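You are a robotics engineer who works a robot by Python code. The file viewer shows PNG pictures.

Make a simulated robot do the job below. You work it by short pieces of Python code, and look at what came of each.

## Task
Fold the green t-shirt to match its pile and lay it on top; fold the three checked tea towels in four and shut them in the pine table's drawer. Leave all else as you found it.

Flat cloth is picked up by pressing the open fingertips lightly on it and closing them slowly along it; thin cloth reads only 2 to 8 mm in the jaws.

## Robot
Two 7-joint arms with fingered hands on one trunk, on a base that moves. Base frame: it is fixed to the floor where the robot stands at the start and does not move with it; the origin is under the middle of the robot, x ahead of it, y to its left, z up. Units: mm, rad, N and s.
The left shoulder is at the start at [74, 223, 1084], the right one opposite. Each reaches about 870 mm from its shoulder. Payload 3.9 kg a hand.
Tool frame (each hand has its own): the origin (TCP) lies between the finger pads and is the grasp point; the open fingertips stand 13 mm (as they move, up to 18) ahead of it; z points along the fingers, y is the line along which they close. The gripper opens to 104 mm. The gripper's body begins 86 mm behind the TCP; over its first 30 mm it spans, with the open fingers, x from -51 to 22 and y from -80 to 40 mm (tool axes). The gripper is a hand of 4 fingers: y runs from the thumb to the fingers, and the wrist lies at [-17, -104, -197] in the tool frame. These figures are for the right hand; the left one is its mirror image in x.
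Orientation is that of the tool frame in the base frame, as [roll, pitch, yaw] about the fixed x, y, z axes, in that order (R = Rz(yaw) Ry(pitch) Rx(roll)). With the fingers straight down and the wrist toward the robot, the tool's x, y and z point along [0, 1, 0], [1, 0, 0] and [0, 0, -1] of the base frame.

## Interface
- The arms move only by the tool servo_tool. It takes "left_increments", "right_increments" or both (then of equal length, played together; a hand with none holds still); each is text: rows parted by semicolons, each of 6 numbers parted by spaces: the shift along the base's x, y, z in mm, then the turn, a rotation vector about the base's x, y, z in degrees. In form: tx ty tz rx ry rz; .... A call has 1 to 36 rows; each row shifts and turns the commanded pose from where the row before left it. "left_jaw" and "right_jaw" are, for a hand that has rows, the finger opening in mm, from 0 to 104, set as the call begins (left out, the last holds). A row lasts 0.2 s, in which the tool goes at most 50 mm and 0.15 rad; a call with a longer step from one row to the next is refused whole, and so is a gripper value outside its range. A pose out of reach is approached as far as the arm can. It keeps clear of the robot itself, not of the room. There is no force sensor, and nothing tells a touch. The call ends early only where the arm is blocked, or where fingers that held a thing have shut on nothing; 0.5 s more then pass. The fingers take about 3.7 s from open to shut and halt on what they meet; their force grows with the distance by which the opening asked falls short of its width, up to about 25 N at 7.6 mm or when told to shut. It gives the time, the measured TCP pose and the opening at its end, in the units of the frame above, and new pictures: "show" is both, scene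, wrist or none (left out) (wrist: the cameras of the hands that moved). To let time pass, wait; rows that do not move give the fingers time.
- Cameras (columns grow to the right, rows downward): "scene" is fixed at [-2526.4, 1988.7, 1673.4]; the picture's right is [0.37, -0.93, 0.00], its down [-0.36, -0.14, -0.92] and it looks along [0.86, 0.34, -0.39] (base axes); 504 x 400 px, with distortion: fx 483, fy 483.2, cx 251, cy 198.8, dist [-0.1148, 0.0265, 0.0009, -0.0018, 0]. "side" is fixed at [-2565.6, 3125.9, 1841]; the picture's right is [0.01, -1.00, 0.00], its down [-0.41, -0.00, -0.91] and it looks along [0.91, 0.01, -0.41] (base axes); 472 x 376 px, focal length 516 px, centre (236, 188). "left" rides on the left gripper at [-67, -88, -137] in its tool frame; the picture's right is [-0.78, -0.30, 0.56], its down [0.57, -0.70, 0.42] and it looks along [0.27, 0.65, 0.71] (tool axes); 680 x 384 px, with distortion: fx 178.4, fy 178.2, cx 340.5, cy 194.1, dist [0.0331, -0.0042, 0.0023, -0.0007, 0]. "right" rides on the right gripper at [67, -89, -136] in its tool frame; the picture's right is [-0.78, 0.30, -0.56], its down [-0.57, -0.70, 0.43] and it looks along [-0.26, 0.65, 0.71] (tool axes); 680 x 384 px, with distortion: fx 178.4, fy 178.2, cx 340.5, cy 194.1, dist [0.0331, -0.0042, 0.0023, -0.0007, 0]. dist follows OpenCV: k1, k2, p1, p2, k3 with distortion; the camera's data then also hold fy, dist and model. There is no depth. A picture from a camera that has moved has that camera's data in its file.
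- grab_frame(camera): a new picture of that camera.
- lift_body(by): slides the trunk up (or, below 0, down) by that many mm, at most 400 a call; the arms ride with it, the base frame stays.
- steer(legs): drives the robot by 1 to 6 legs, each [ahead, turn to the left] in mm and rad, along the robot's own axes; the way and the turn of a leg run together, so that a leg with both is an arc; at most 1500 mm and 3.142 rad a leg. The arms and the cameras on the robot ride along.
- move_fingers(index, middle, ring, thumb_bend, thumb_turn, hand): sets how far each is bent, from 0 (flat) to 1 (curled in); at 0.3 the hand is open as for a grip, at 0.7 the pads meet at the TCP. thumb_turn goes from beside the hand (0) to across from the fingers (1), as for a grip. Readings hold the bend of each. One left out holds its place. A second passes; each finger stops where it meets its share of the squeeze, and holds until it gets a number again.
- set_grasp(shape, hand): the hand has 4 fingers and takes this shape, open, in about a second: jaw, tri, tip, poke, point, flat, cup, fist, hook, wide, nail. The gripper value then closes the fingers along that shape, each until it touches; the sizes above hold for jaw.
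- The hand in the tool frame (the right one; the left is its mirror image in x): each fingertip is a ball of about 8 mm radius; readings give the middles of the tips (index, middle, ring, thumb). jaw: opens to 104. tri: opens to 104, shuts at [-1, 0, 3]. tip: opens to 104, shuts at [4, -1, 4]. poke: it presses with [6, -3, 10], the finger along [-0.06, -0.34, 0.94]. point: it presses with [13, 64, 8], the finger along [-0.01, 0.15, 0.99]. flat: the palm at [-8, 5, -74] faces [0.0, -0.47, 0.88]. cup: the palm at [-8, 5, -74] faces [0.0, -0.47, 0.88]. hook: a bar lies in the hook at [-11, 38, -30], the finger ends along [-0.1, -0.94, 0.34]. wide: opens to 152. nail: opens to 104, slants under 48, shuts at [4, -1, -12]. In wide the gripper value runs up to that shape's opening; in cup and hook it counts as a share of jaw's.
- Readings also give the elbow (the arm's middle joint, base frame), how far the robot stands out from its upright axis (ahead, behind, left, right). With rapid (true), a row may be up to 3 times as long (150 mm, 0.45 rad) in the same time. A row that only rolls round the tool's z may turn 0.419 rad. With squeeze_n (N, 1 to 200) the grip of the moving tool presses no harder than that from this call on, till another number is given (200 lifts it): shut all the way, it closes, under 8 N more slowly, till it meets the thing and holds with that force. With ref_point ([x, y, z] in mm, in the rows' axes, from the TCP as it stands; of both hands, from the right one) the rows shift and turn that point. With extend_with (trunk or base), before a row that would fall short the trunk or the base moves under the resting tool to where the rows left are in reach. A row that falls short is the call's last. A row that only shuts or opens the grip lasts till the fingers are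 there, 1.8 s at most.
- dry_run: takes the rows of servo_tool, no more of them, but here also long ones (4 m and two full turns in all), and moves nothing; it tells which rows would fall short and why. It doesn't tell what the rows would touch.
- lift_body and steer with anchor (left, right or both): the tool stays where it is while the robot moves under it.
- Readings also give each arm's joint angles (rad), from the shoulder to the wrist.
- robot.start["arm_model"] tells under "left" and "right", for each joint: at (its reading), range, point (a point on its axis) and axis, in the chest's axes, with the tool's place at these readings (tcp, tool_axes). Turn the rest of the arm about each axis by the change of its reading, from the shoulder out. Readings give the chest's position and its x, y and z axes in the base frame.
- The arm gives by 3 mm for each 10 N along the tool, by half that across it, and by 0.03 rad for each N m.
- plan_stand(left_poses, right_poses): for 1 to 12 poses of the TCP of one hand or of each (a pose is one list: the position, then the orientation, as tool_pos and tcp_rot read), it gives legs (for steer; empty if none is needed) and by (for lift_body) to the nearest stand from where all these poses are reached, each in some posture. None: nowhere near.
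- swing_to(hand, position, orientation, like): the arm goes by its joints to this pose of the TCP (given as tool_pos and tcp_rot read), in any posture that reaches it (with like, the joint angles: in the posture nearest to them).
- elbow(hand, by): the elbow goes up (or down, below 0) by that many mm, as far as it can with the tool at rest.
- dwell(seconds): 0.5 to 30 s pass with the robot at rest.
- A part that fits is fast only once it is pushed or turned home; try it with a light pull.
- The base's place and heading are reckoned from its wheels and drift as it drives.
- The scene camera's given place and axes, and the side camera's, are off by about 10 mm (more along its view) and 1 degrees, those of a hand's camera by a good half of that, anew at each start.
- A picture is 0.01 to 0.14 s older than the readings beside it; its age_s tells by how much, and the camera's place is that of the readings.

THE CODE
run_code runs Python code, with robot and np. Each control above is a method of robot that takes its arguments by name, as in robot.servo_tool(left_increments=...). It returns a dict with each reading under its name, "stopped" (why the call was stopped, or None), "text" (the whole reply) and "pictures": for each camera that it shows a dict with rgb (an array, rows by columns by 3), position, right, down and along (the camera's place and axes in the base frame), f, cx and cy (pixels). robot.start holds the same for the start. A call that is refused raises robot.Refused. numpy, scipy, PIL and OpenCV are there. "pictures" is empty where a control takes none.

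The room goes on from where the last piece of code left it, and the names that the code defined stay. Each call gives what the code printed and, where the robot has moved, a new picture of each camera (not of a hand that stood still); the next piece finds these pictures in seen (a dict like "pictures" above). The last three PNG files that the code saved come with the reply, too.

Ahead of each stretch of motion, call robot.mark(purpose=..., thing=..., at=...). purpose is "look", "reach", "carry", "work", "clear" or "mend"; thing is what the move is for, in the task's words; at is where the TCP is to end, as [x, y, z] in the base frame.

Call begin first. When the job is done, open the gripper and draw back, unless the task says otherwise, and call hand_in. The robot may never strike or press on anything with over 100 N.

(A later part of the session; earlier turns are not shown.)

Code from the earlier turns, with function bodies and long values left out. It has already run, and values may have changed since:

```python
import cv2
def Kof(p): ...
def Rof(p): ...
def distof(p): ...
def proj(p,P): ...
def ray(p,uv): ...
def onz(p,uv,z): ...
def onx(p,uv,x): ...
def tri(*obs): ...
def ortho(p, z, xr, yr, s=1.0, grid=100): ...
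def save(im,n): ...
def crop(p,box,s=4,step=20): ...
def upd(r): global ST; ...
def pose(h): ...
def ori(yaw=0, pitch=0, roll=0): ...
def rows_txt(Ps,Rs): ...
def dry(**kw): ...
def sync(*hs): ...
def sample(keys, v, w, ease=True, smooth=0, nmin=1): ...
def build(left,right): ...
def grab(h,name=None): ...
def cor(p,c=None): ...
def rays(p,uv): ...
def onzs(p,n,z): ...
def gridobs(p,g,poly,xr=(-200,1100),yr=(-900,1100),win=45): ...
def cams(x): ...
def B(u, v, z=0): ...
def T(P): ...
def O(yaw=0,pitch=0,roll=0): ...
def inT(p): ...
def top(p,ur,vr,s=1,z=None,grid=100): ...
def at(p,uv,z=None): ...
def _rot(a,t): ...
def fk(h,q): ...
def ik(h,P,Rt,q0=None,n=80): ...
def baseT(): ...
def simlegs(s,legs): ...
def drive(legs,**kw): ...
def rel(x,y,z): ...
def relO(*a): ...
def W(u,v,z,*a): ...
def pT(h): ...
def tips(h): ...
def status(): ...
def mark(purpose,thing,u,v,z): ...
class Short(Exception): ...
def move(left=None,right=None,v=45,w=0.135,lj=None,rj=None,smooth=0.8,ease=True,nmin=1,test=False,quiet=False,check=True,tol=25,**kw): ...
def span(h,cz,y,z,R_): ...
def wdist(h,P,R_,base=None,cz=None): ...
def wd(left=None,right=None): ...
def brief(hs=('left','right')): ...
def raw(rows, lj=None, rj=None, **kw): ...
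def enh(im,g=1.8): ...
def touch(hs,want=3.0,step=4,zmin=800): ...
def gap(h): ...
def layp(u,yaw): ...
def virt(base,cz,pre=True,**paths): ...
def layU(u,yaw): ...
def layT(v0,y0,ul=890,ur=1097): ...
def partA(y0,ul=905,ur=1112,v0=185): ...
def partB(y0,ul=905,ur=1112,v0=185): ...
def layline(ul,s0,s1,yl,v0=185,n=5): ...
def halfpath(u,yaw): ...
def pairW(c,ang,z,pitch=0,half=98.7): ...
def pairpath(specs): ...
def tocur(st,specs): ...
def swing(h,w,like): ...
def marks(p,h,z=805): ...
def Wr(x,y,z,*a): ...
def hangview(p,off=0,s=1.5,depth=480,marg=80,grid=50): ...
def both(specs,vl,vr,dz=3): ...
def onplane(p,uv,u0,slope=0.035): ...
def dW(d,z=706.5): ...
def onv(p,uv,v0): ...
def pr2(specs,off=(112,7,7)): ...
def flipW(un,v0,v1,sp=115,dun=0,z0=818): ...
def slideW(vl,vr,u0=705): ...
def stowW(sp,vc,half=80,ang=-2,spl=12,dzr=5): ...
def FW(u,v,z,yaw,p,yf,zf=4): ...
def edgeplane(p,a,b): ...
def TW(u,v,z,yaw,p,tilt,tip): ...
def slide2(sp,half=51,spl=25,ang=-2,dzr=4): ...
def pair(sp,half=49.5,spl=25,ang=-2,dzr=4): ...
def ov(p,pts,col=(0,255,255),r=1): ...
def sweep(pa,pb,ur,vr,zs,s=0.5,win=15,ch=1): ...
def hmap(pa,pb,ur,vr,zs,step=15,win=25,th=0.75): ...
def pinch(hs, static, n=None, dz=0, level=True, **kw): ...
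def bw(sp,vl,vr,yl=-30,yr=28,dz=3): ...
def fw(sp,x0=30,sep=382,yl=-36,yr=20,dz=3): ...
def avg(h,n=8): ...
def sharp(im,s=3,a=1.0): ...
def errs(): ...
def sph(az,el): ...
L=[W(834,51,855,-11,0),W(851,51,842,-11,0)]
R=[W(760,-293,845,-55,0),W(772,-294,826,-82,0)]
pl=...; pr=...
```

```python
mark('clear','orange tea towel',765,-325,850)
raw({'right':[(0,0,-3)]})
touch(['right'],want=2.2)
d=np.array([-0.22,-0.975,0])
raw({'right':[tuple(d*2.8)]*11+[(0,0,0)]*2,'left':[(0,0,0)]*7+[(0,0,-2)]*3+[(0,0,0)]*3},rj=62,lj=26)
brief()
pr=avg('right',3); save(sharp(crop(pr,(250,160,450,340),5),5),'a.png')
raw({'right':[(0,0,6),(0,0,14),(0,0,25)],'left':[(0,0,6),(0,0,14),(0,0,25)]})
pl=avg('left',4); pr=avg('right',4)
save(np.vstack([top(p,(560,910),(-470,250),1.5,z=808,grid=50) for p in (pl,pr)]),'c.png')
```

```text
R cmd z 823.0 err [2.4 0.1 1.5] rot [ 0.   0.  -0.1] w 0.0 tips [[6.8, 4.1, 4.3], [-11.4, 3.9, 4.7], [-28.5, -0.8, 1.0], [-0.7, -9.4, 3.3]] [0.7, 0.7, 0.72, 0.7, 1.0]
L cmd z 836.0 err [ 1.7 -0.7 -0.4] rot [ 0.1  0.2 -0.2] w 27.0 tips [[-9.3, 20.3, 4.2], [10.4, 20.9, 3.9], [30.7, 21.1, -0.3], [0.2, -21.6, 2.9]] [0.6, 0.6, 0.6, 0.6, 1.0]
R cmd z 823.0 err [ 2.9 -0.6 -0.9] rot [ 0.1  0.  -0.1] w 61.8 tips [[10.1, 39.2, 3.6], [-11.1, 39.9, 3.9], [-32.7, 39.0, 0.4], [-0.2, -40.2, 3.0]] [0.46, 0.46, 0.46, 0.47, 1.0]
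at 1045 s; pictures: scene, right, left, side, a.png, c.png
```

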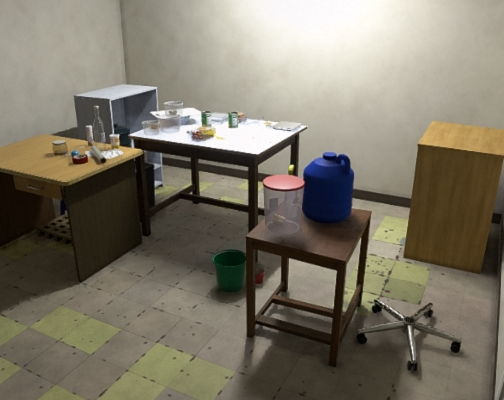

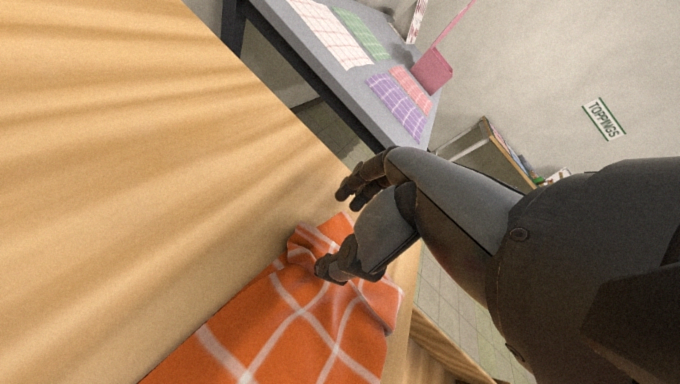

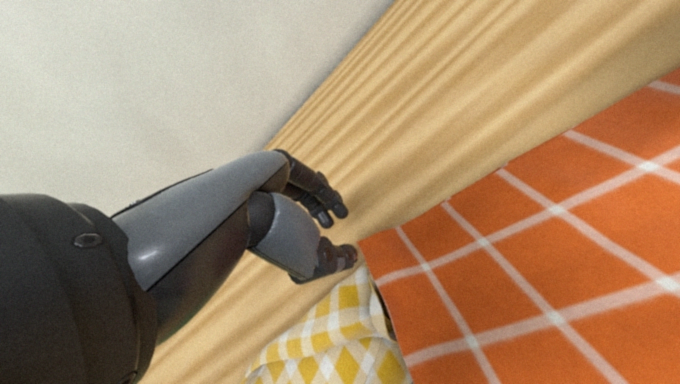

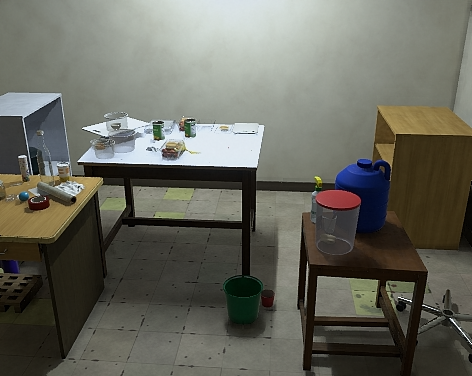

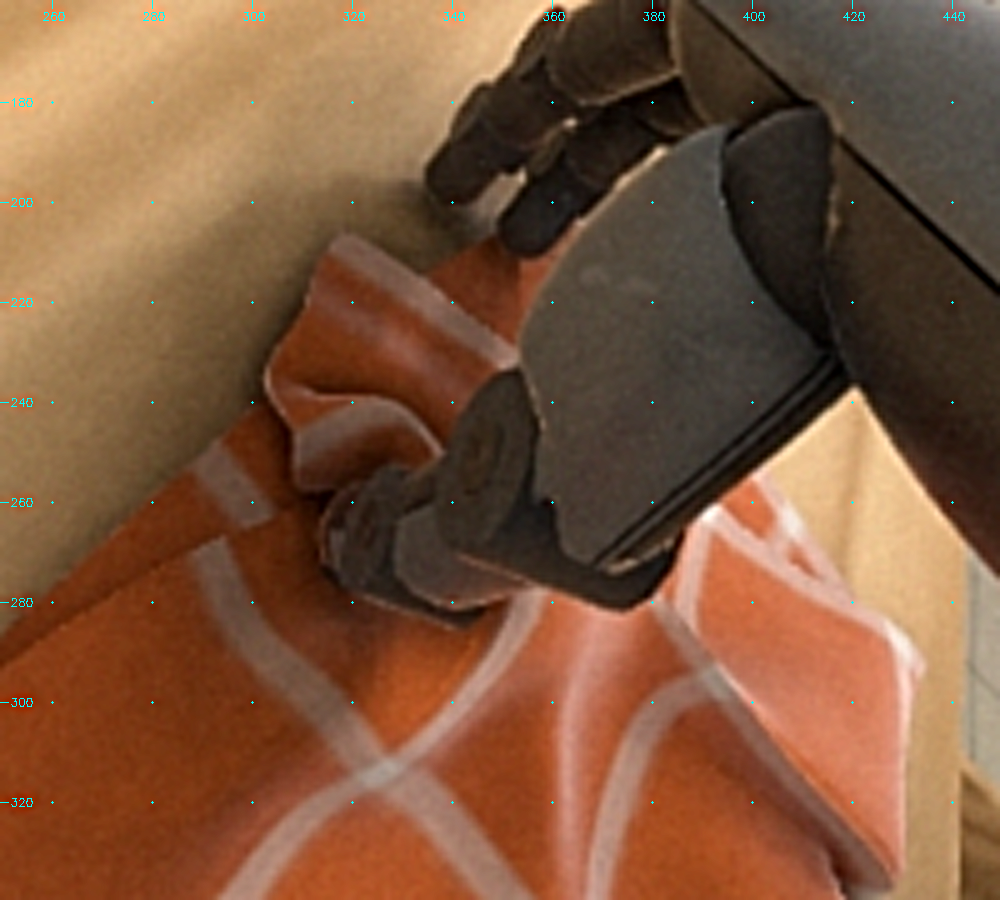

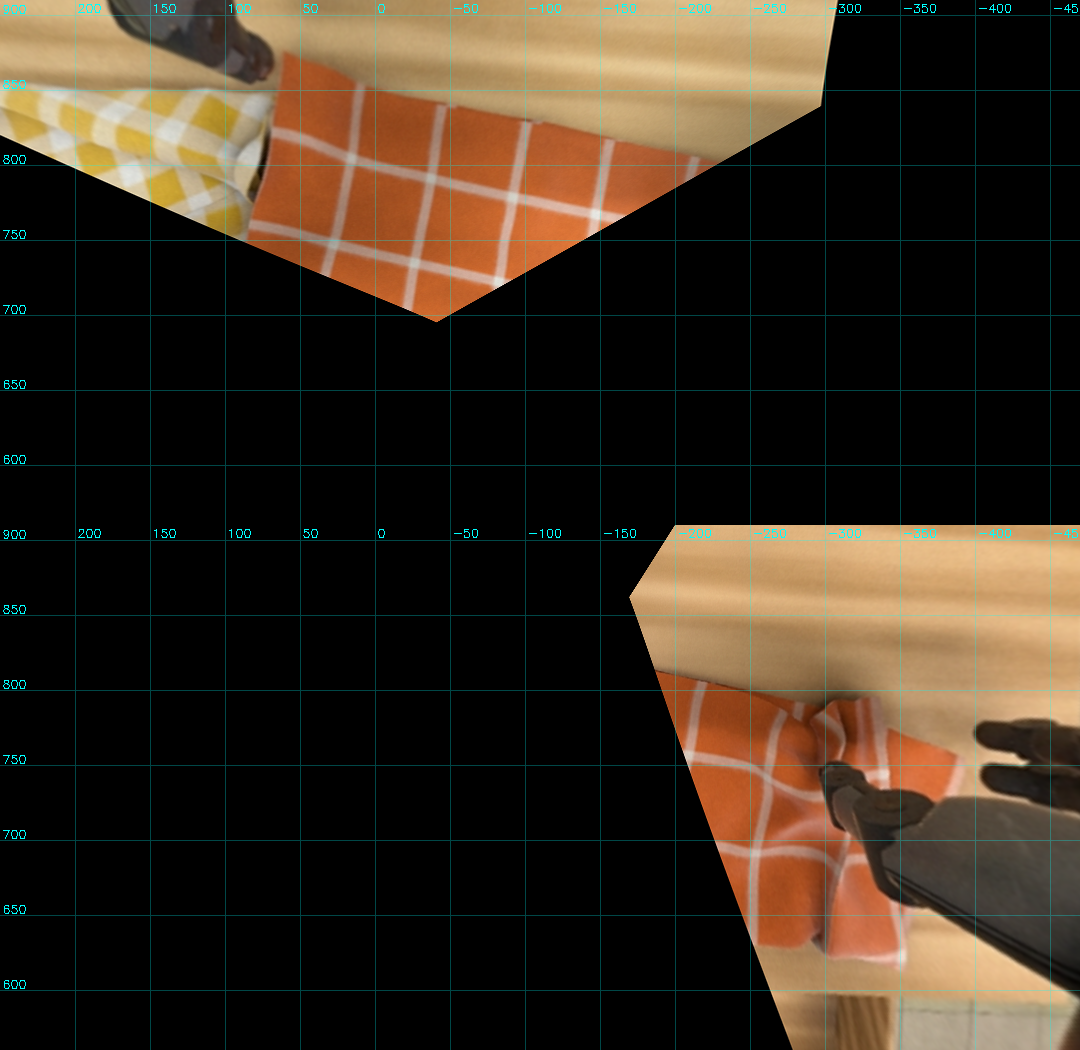

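```python
mark('mend','orange tea towel corner',771,-300,822)
move(right=[W(770,-305,858,-84,0),W(770,-299,836,-85,0)],left=[W(845,80,920,-10,0),W(820,150,965,-8,0)],rj=30,v=14,quiet=True)
pr=avg('right',3); save(sharp(crop(marks(pr,'right',815),(250,160,420,320),6),5),'a.png')
pl=avg('left',4); save(cv2.resize(pl['rgb'],None,fx=2,fy=2,interpolation=cv2.INTER_CUBIC),'b.png')
save(top(pl,(560,960),(-420,560),1.3,z=808,grid=50),'c.png'); brief(['right'])
```

```text
R cmd z 836.0 err [ 2.6 -0.6 -0.6] rot [ 0.1  0.2 -0.1] w 31.0 tips [[8.5, 23.1, 4.6], [-10.7, 22.7, 3.9], [-30.4, 22.9, 0.7], [-0.5, -24.3, 2.3]] [0.59, 0.59, 0.58, 0.57, 1.0]
at 1047 s; pictures: scene, right, left, side, a.png, b.png, c.png
```

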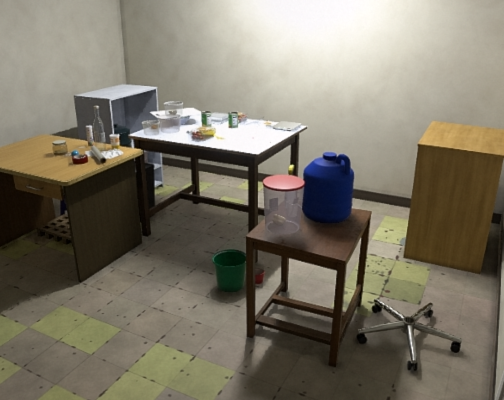

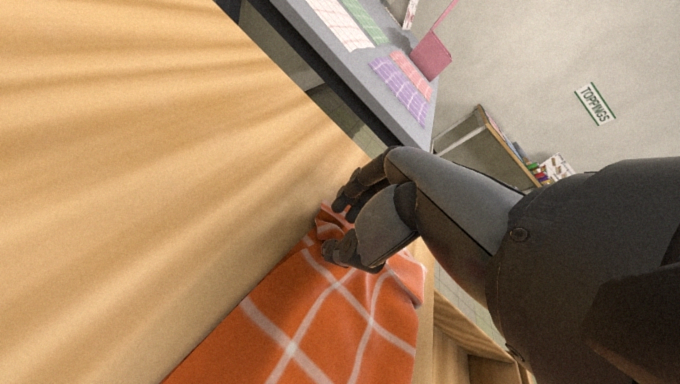

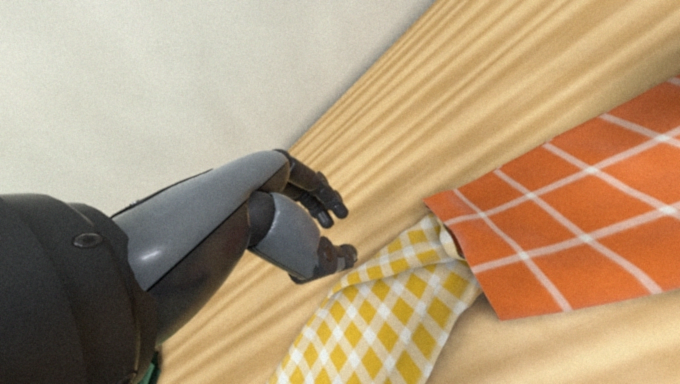

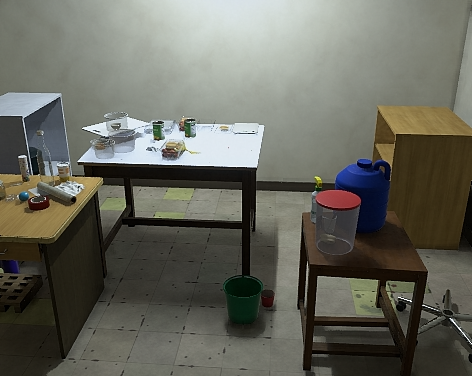

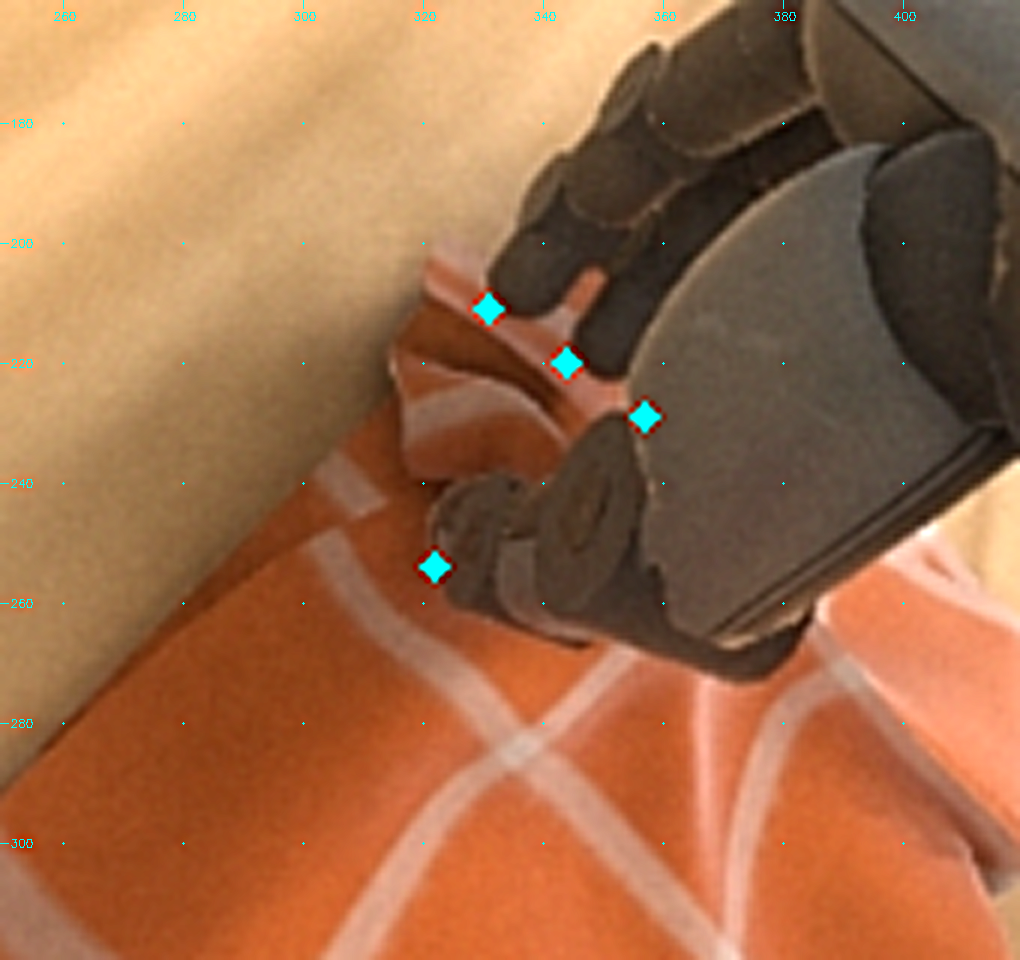

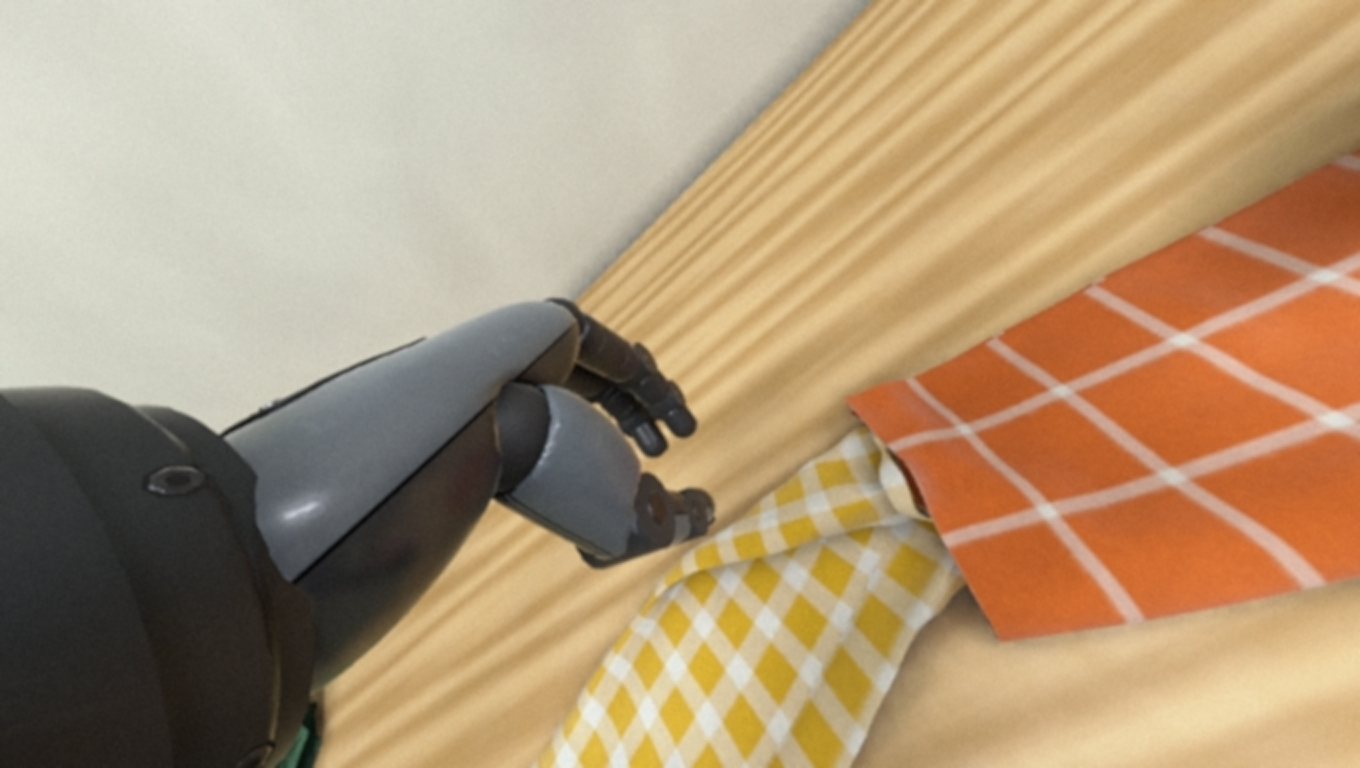

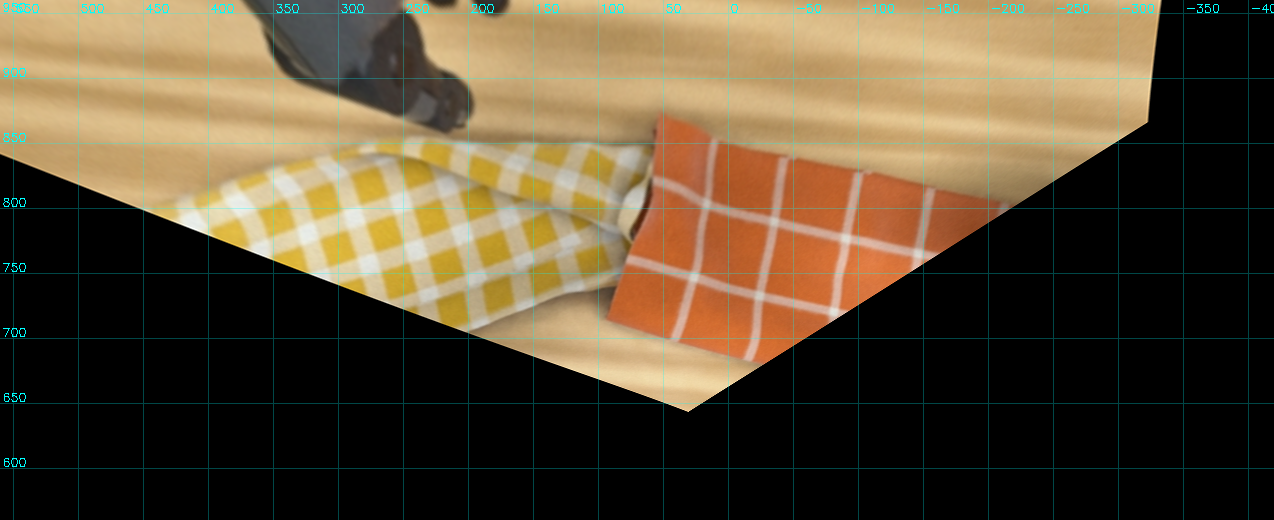

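```python
mark('mend','orange tea towel corner',762,-326,820)
raw({'right':[(-2,0,-6),(0,0,-6)]})
touch(['right'],want=3.0)
d=np.array([-0.27,-0.963,0])
raw({'right':[tuple(d*2.8)]*10+[(0,0,0)]*2},rj=86)
brief(['right'])
pr=avg('right',3); save(sharp(crop(pr,(250,160,450,340),5),5),'a.png')
```

```text
R cmd z 816.0 err [ 2.9 -0.2  4.6] rot [ 0.  -0.1 -0.2] w 29.6 tips [[9.4, 23.3, 4.0], [-10.7, 23.2, 4.1], [-30.4, 22.9, 0.7], [0.1, -22.1, 3.3]] [0.59, 0.59, 0.58, 0.59, 1.0]
R cmd z 816.0 err [ 2.9 -0.2  3.6] rot [-0.1 -0.3 -0.1] w 35.1 tips [[9.4, 25.5, 3.9], [-10.7, 25.9, 2.6], [-30.5, 20.7, 0.5], [0.7, -22.7, 2.3]] [0.57, 0.56, 0.6, 0.58, 1.0]
at 1052 s; pictures: scene, right, side, a.png
```

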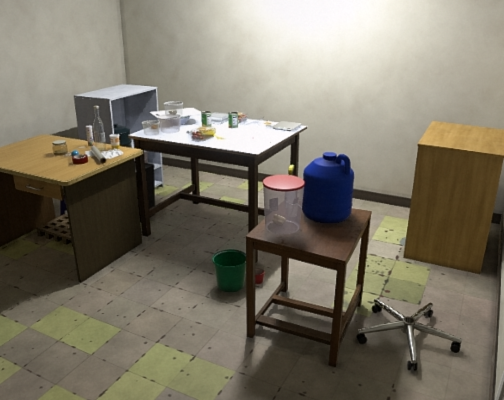

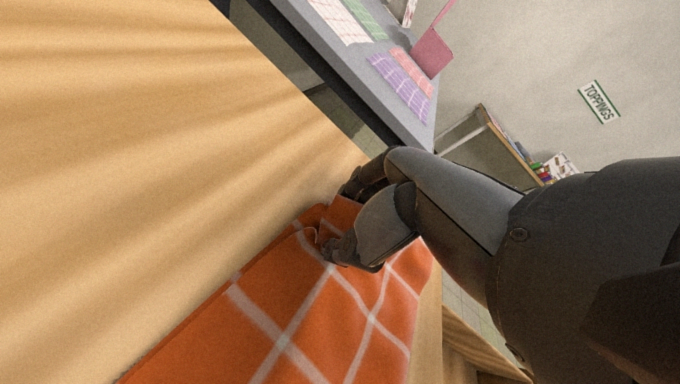

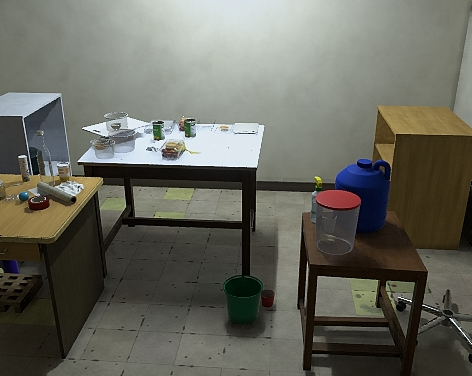

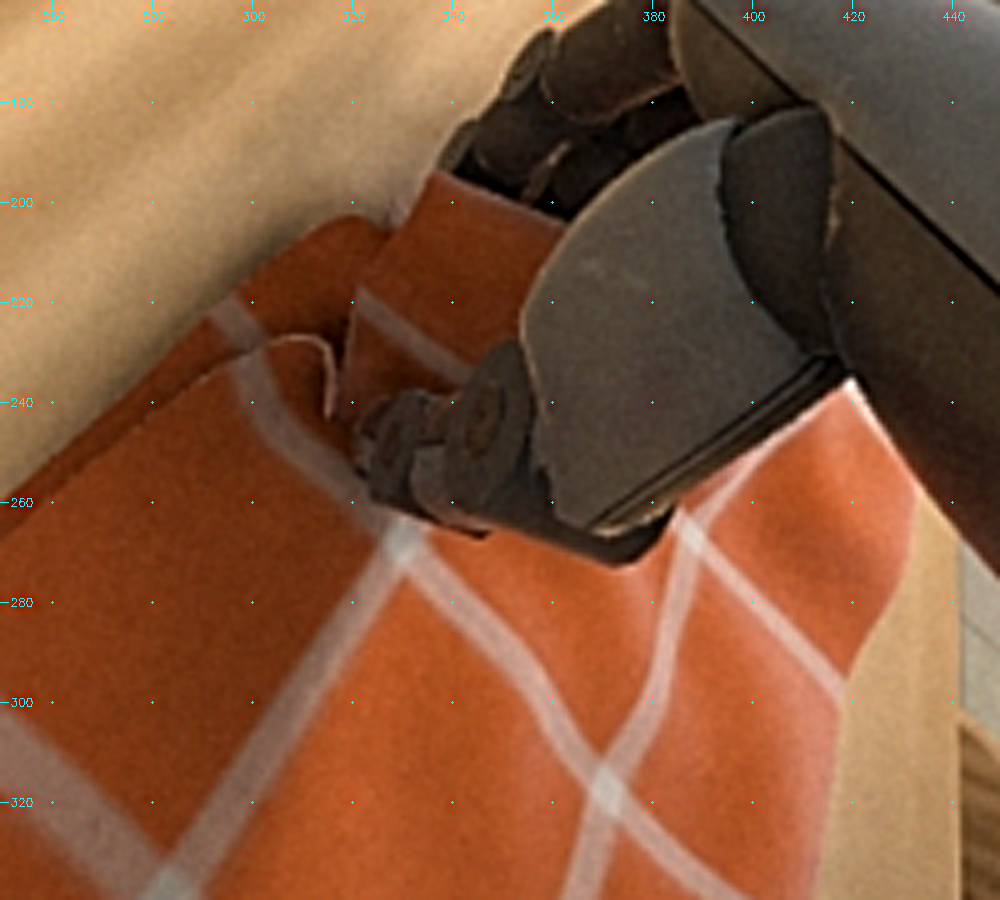

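```python
mark('clear','orange tea towel',755,-335,880)
raw({'right':[(0,0,5),(-2,-6,6),(-3,-10,8),(0,-4,14)]},rj=36)
move(right=[W(755,-345,880,-50,0),W(755,-335,895,-15,0)],v=20,quiet=True)
pr=avg('right',4); save(sharp(crop(pr,(200,160,450,384),4),4),'a.png')
save(sharp(top(pr,(560,860),(-450,-100),3,z=810,grid=50),4),'b.png'); status()
```

```text
L T [821.9 149.6 964.8] err [ 1.9 -0.4 -0.2] rerr 0.4 w 27.0 elb [ 500.  434. 1056.] q [0.9, 0.9, -0.76, 1.9, 0.78, -1.42, 0.93]
   tips [[-9.3, 20.3, 4.2], [10.4, 20.9, 3.9], [30.7, 21.1, -0.3], [0.2, -21.6, 2.9]]
R T [ 757.  -335.3  894.4] err [ 2.  -0.3 -0.6] rerr 0.4 w 36.0 elb [ 333. -372.  955.] q [0.34, 0.78, -0.18, 1.88, 0.52, -1.45, 0.61]
   tips [[9.4, 25.5, 3.9], [-11.1, 26.0, 4.0], [-32.5, 26.3, -1.0], [0.1, -27.2, 2.6]]
t 1056.0 baseT [173.7  56.2] -4.4 chest z 1139.6
at 1056 s; pictures: scene, right, side, a.png, b.png
```

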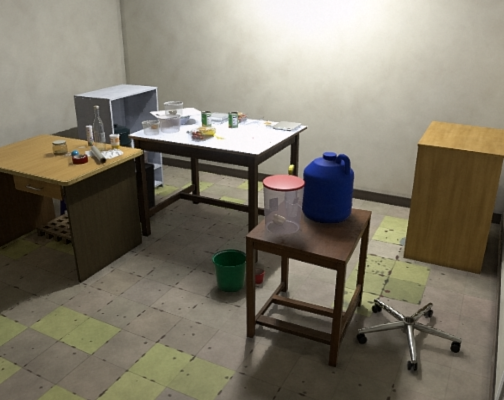

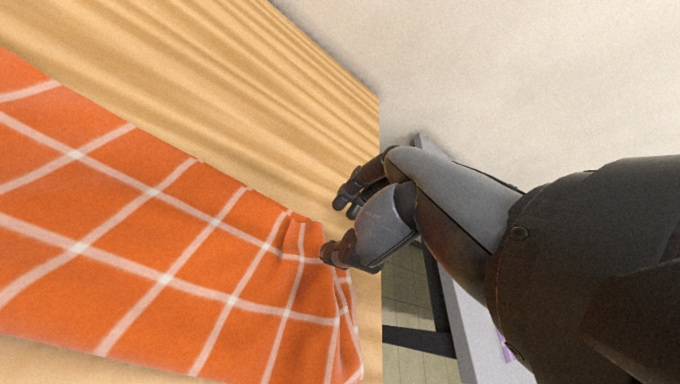

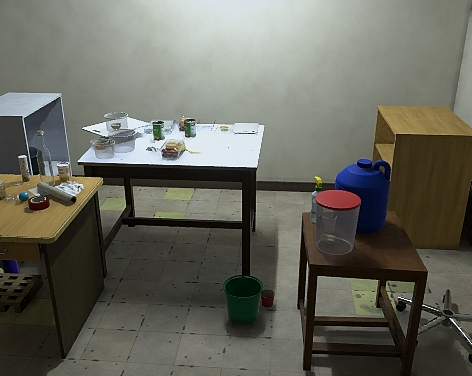

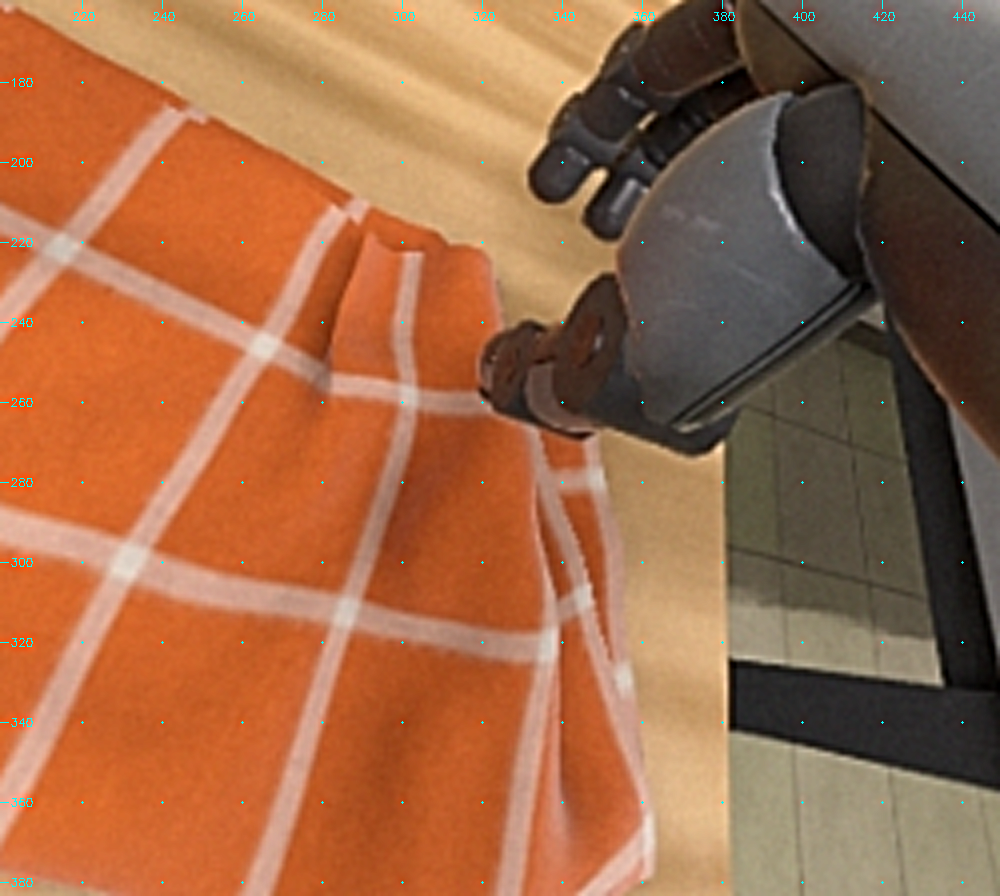

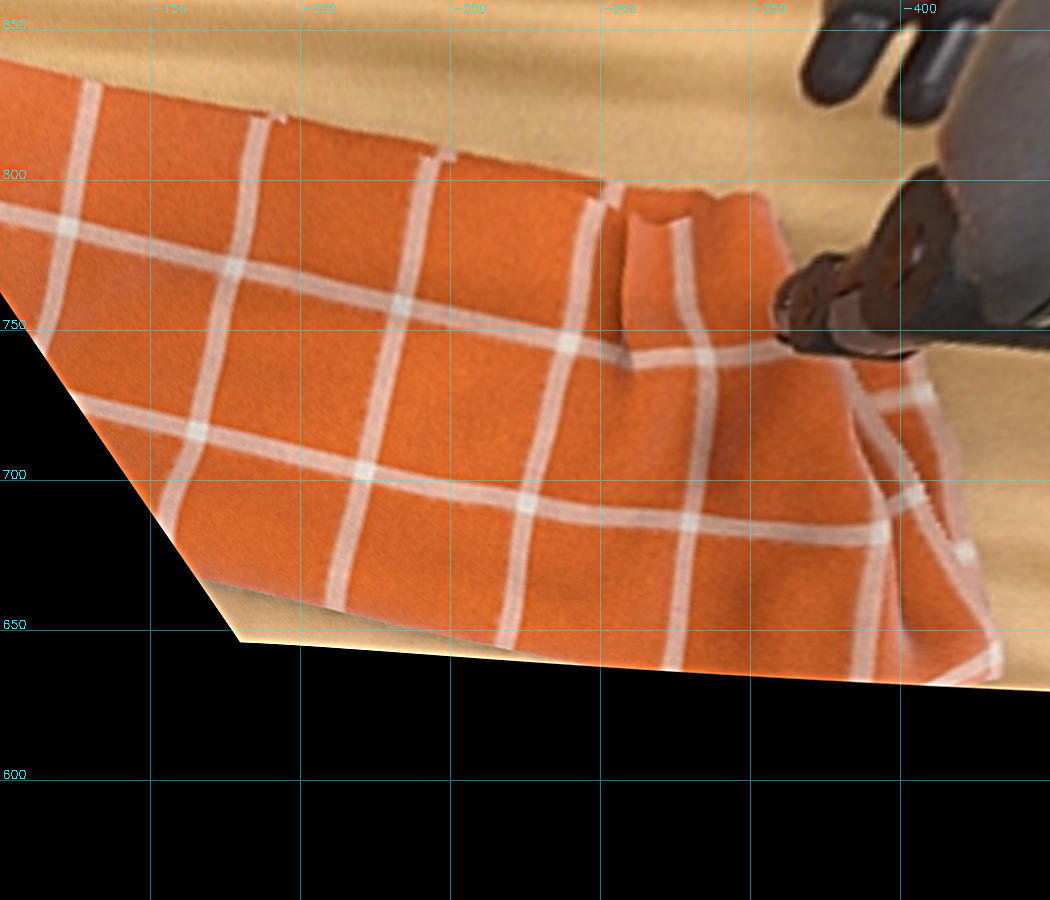

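```python
pr=avg('right',12)
save(sharp(enh(crop(pr,(270,195,385,384),6),1.4),5),'a.png')
```

```text
at 1056 s; pictures: a.png
```

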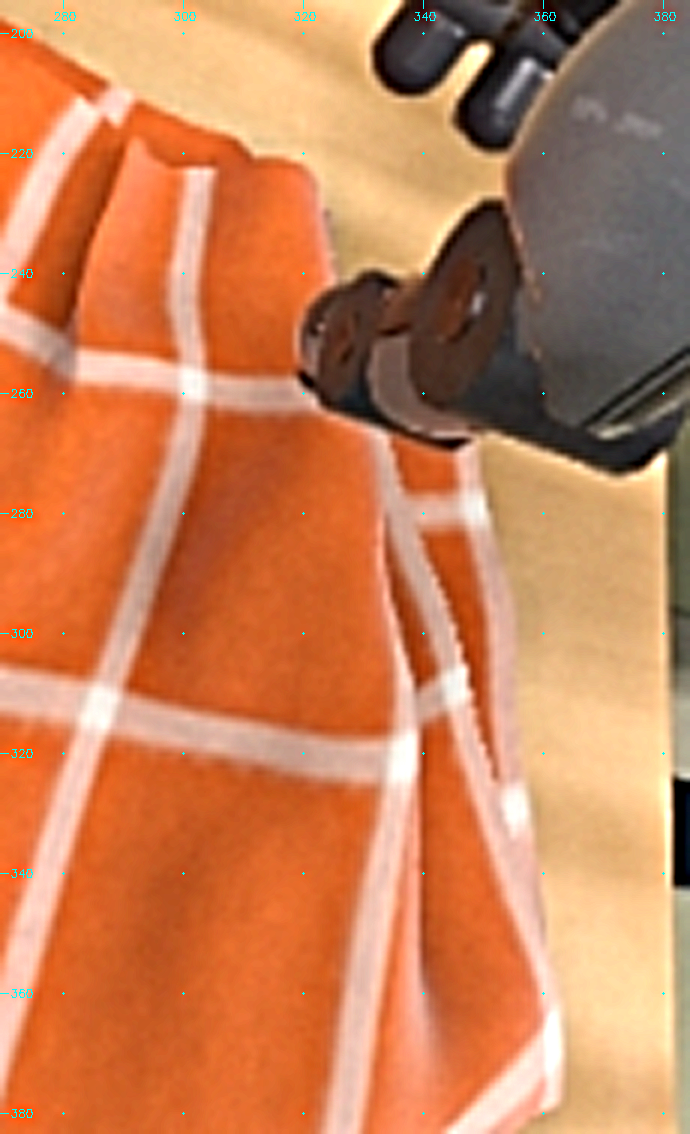

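```python
import linecache
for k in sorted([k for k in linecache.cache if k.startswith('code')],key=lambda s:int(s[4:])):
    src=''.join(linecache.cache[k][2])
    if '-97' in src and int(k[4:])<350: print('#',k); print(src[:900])
print([at(pr,uv,803) for uv in [(380,290),(381,380),(379,130)]])
```

```text
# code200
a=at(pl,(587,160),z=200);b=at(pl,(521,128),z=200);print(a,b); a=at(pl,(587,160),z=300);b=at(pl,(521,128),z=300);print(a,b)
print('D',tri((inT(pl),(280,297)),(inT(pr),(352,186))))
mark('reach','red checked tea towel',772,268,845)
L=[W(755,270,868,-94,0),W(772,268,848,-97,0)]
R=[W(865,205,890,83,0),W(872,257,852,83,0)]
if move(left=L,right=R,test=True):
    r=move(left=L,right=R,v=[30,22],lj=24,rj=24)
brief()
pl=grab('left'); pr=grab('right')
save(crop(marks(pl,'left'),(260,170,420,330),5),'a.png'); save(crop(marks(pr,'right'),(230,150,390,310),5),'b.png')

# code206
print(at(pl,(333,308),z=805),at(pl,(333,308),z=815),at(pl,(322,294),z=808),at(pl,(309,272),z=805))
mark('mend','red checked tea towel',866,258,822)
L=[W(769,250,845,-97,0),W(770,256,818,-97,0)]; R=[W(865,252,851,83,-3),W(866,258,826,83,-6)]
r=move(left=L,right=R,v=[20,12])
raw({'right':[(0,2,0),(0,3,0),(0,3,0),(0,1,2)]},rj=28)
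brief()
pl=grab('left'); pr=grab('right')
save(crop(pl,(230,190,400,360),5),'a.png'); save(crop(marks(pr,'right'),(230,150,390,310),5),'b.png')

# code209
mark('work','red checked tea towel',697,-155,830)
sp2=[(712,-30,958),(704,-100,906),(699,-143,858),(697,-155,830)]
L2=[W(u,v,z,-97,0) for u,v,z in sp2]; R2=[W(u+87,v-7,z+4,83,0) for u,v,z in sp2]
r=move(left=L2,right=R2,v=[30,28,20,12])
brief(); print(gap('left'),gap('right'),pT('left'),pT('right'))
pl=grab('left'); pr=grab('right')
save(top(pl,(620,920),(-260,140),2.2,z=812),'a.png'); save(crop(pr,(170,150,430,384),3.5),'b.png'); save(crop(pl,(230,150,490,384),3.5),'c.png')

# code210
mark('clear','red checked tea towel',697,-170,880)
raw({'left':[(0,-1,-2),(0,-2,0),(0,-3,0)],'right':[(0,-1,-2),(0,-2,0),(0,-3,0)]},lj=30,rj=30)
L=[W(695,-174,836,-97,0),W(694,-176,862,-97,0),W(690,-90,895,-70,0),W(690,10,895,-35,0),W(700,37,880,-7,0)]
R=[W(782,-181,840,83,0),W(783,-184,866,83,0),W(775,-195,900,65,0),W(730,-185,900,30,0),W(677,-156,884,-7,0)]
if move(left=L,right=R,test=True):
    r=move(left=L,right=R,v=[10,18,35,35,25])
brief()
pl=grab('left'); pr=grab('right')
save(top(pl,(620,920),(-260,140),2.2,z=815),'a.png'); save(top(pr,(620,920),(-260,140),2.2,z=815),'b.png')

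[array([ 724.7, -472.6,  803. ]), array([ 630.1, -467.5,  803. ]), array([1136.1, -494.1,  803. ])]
at 1056 s; pictures: none, as the robot has not moved
```

```python
mark('mend','orange tea towel corner',775,-395,850)
L=[W(800,30,925,-15,0),W(775,-95,860,-22,0),W(772,-108,830,-22,0)]
R=[FW(752,-385,880,5,10,-26),FW(750,-400,850,18,16,-26)]
move(left=L,right=R,lj=50,rj=36,v=30,quiet=True)
pr=avg('right',6); pl=avg('left',6)
save(sharp(crop(marks(pr,'right'),(230,160,420,350),5),5),'a.png')
save(sharp(top(pr,(600,860),(-490,-240),4,z=808,grid=20),4),'b.png')
save(cv2.resize(pl['rgb'],None,fx=2,fy=2,interpolation=cv2.INTER_CUBIC),'c.png'); print(tips('right'))
```

```text
[[ 796.1 -375.3  863.3]
 [ 802.9 -394.6  863.3]
 [ 808.5 -415.3  868.2]
 [ 750.4 -399.9  850. ]]
at 1059 s; pictures: scene, right, left, side, a.png, b.png, c.png
```

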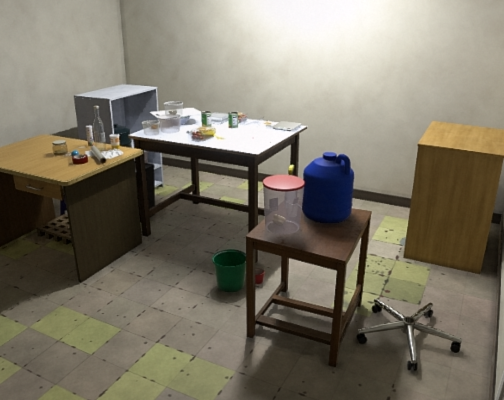

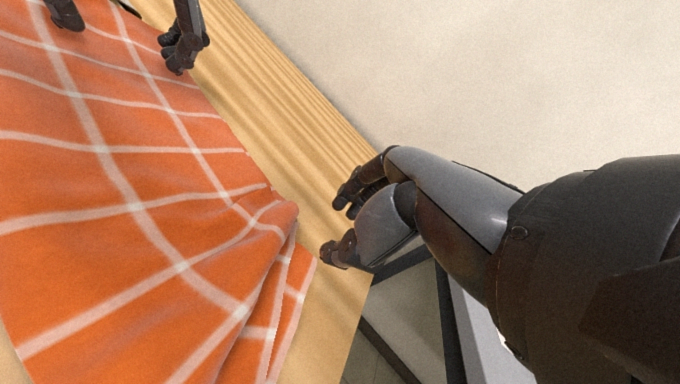

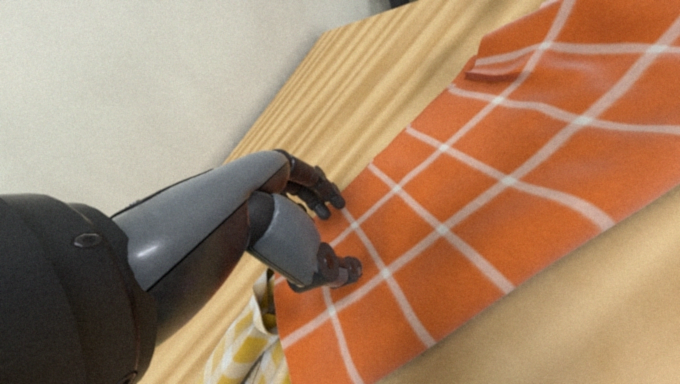

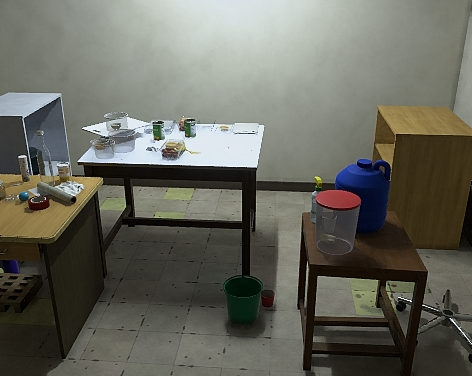

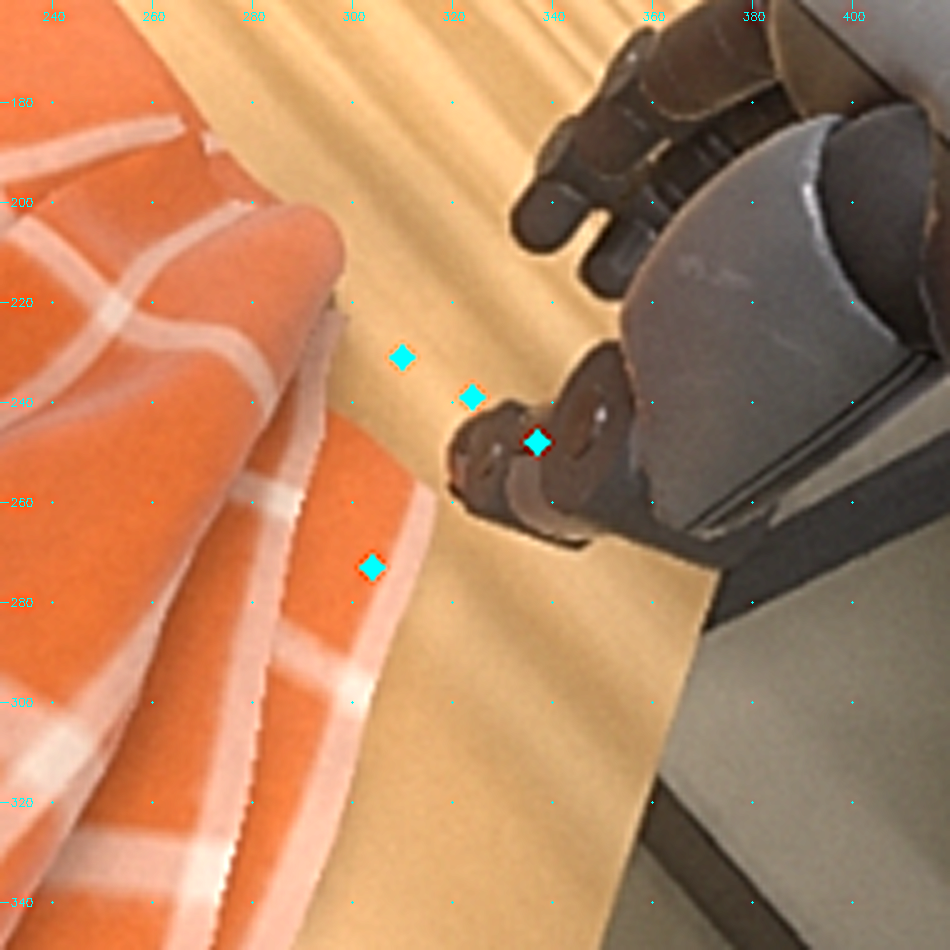

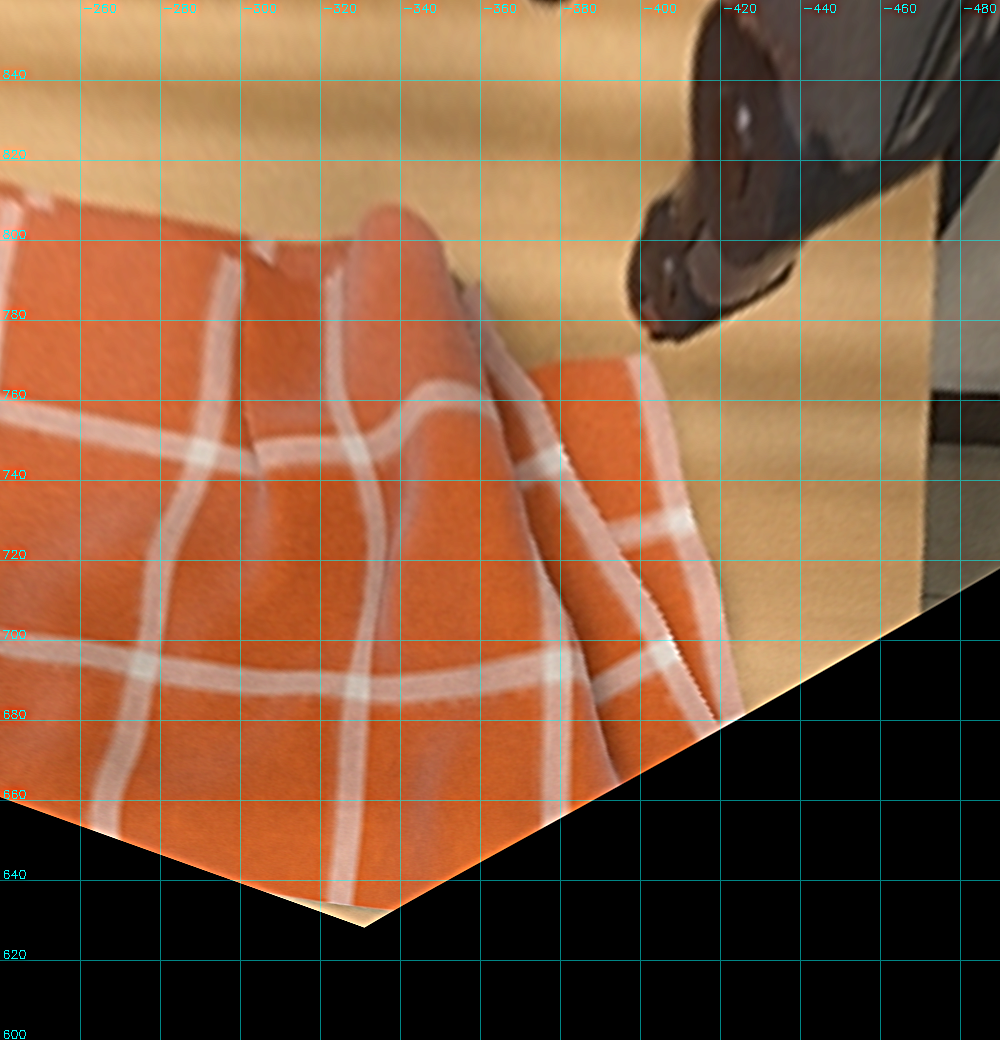

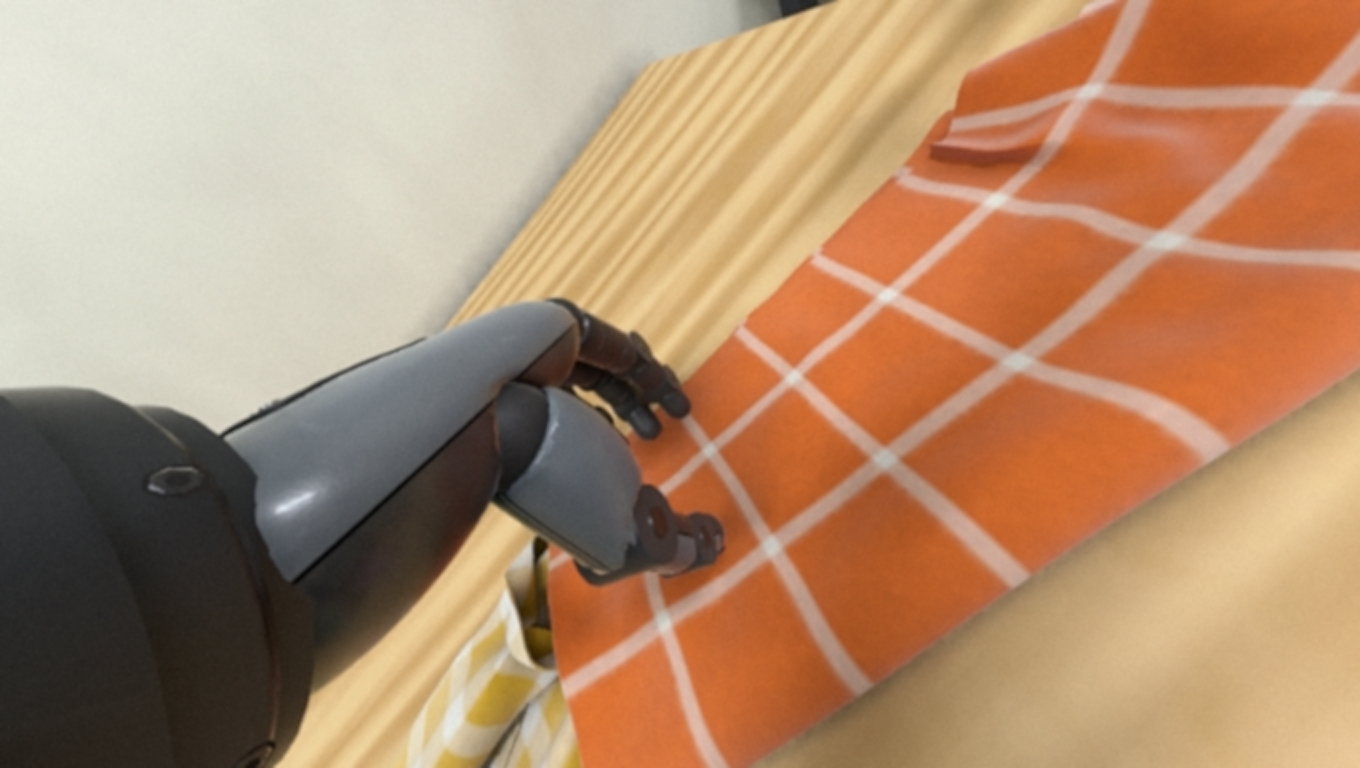

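```python
mark('mend','orange tea towel corner',778,-445,822)
move(left=[W(772,-110,818,-22,0)],right=[FW(753,-395,832,18,16,-26),FW(753,-395,820,18,16,-26)],v=12,quiet=True)
touch(['left','right'],want=2.8)
raw({'right':[(0,-5,0),(0,-9,0),(0,-11,0),(-1,-11,0),(-1,-11,0),(0,-8,0),(0,-3,0)]})
print(errs(),tips('right')[3])
pr=avg('right',6)
save(sharp(top(pr,(600,860),(-490,-240),4,z=808,grid=20),4),'b.png')
```

```text
L cmd z 810.0 err [ 1.5 -0.3  2.3] rot [-0.2 -0.1 -0. ] w 50.2 tips [[-9.7, 33.3, 3.9], [10.6, 31.6, 3.0], [31.8, 32.4, -0.5], [-0.1, -34.0, 2.9]] [0.51, 0.51, 0.51, 0.51, 1.0]
R cmd z 823.0 err [1.8 0.3 2.5] rot [-0.1 -0.  -0. ] w 36.0 tips [[9.4, 25.5, 3.9], [-11.1, 26.0, 4.0], [-32.5, 26.3, -1.0], [0.6, -25.7, 4.0]] [0.57, 0.56, 0.56, 0.57, 1.0]
{'left': array([ 1.5, -0.2,  2.5]), 'right': array([2.2, 1.2, 2.6])} [ 751.6 -452.   815.1]
at 1063 s; pictures: scene, right, left, side, b.png
```

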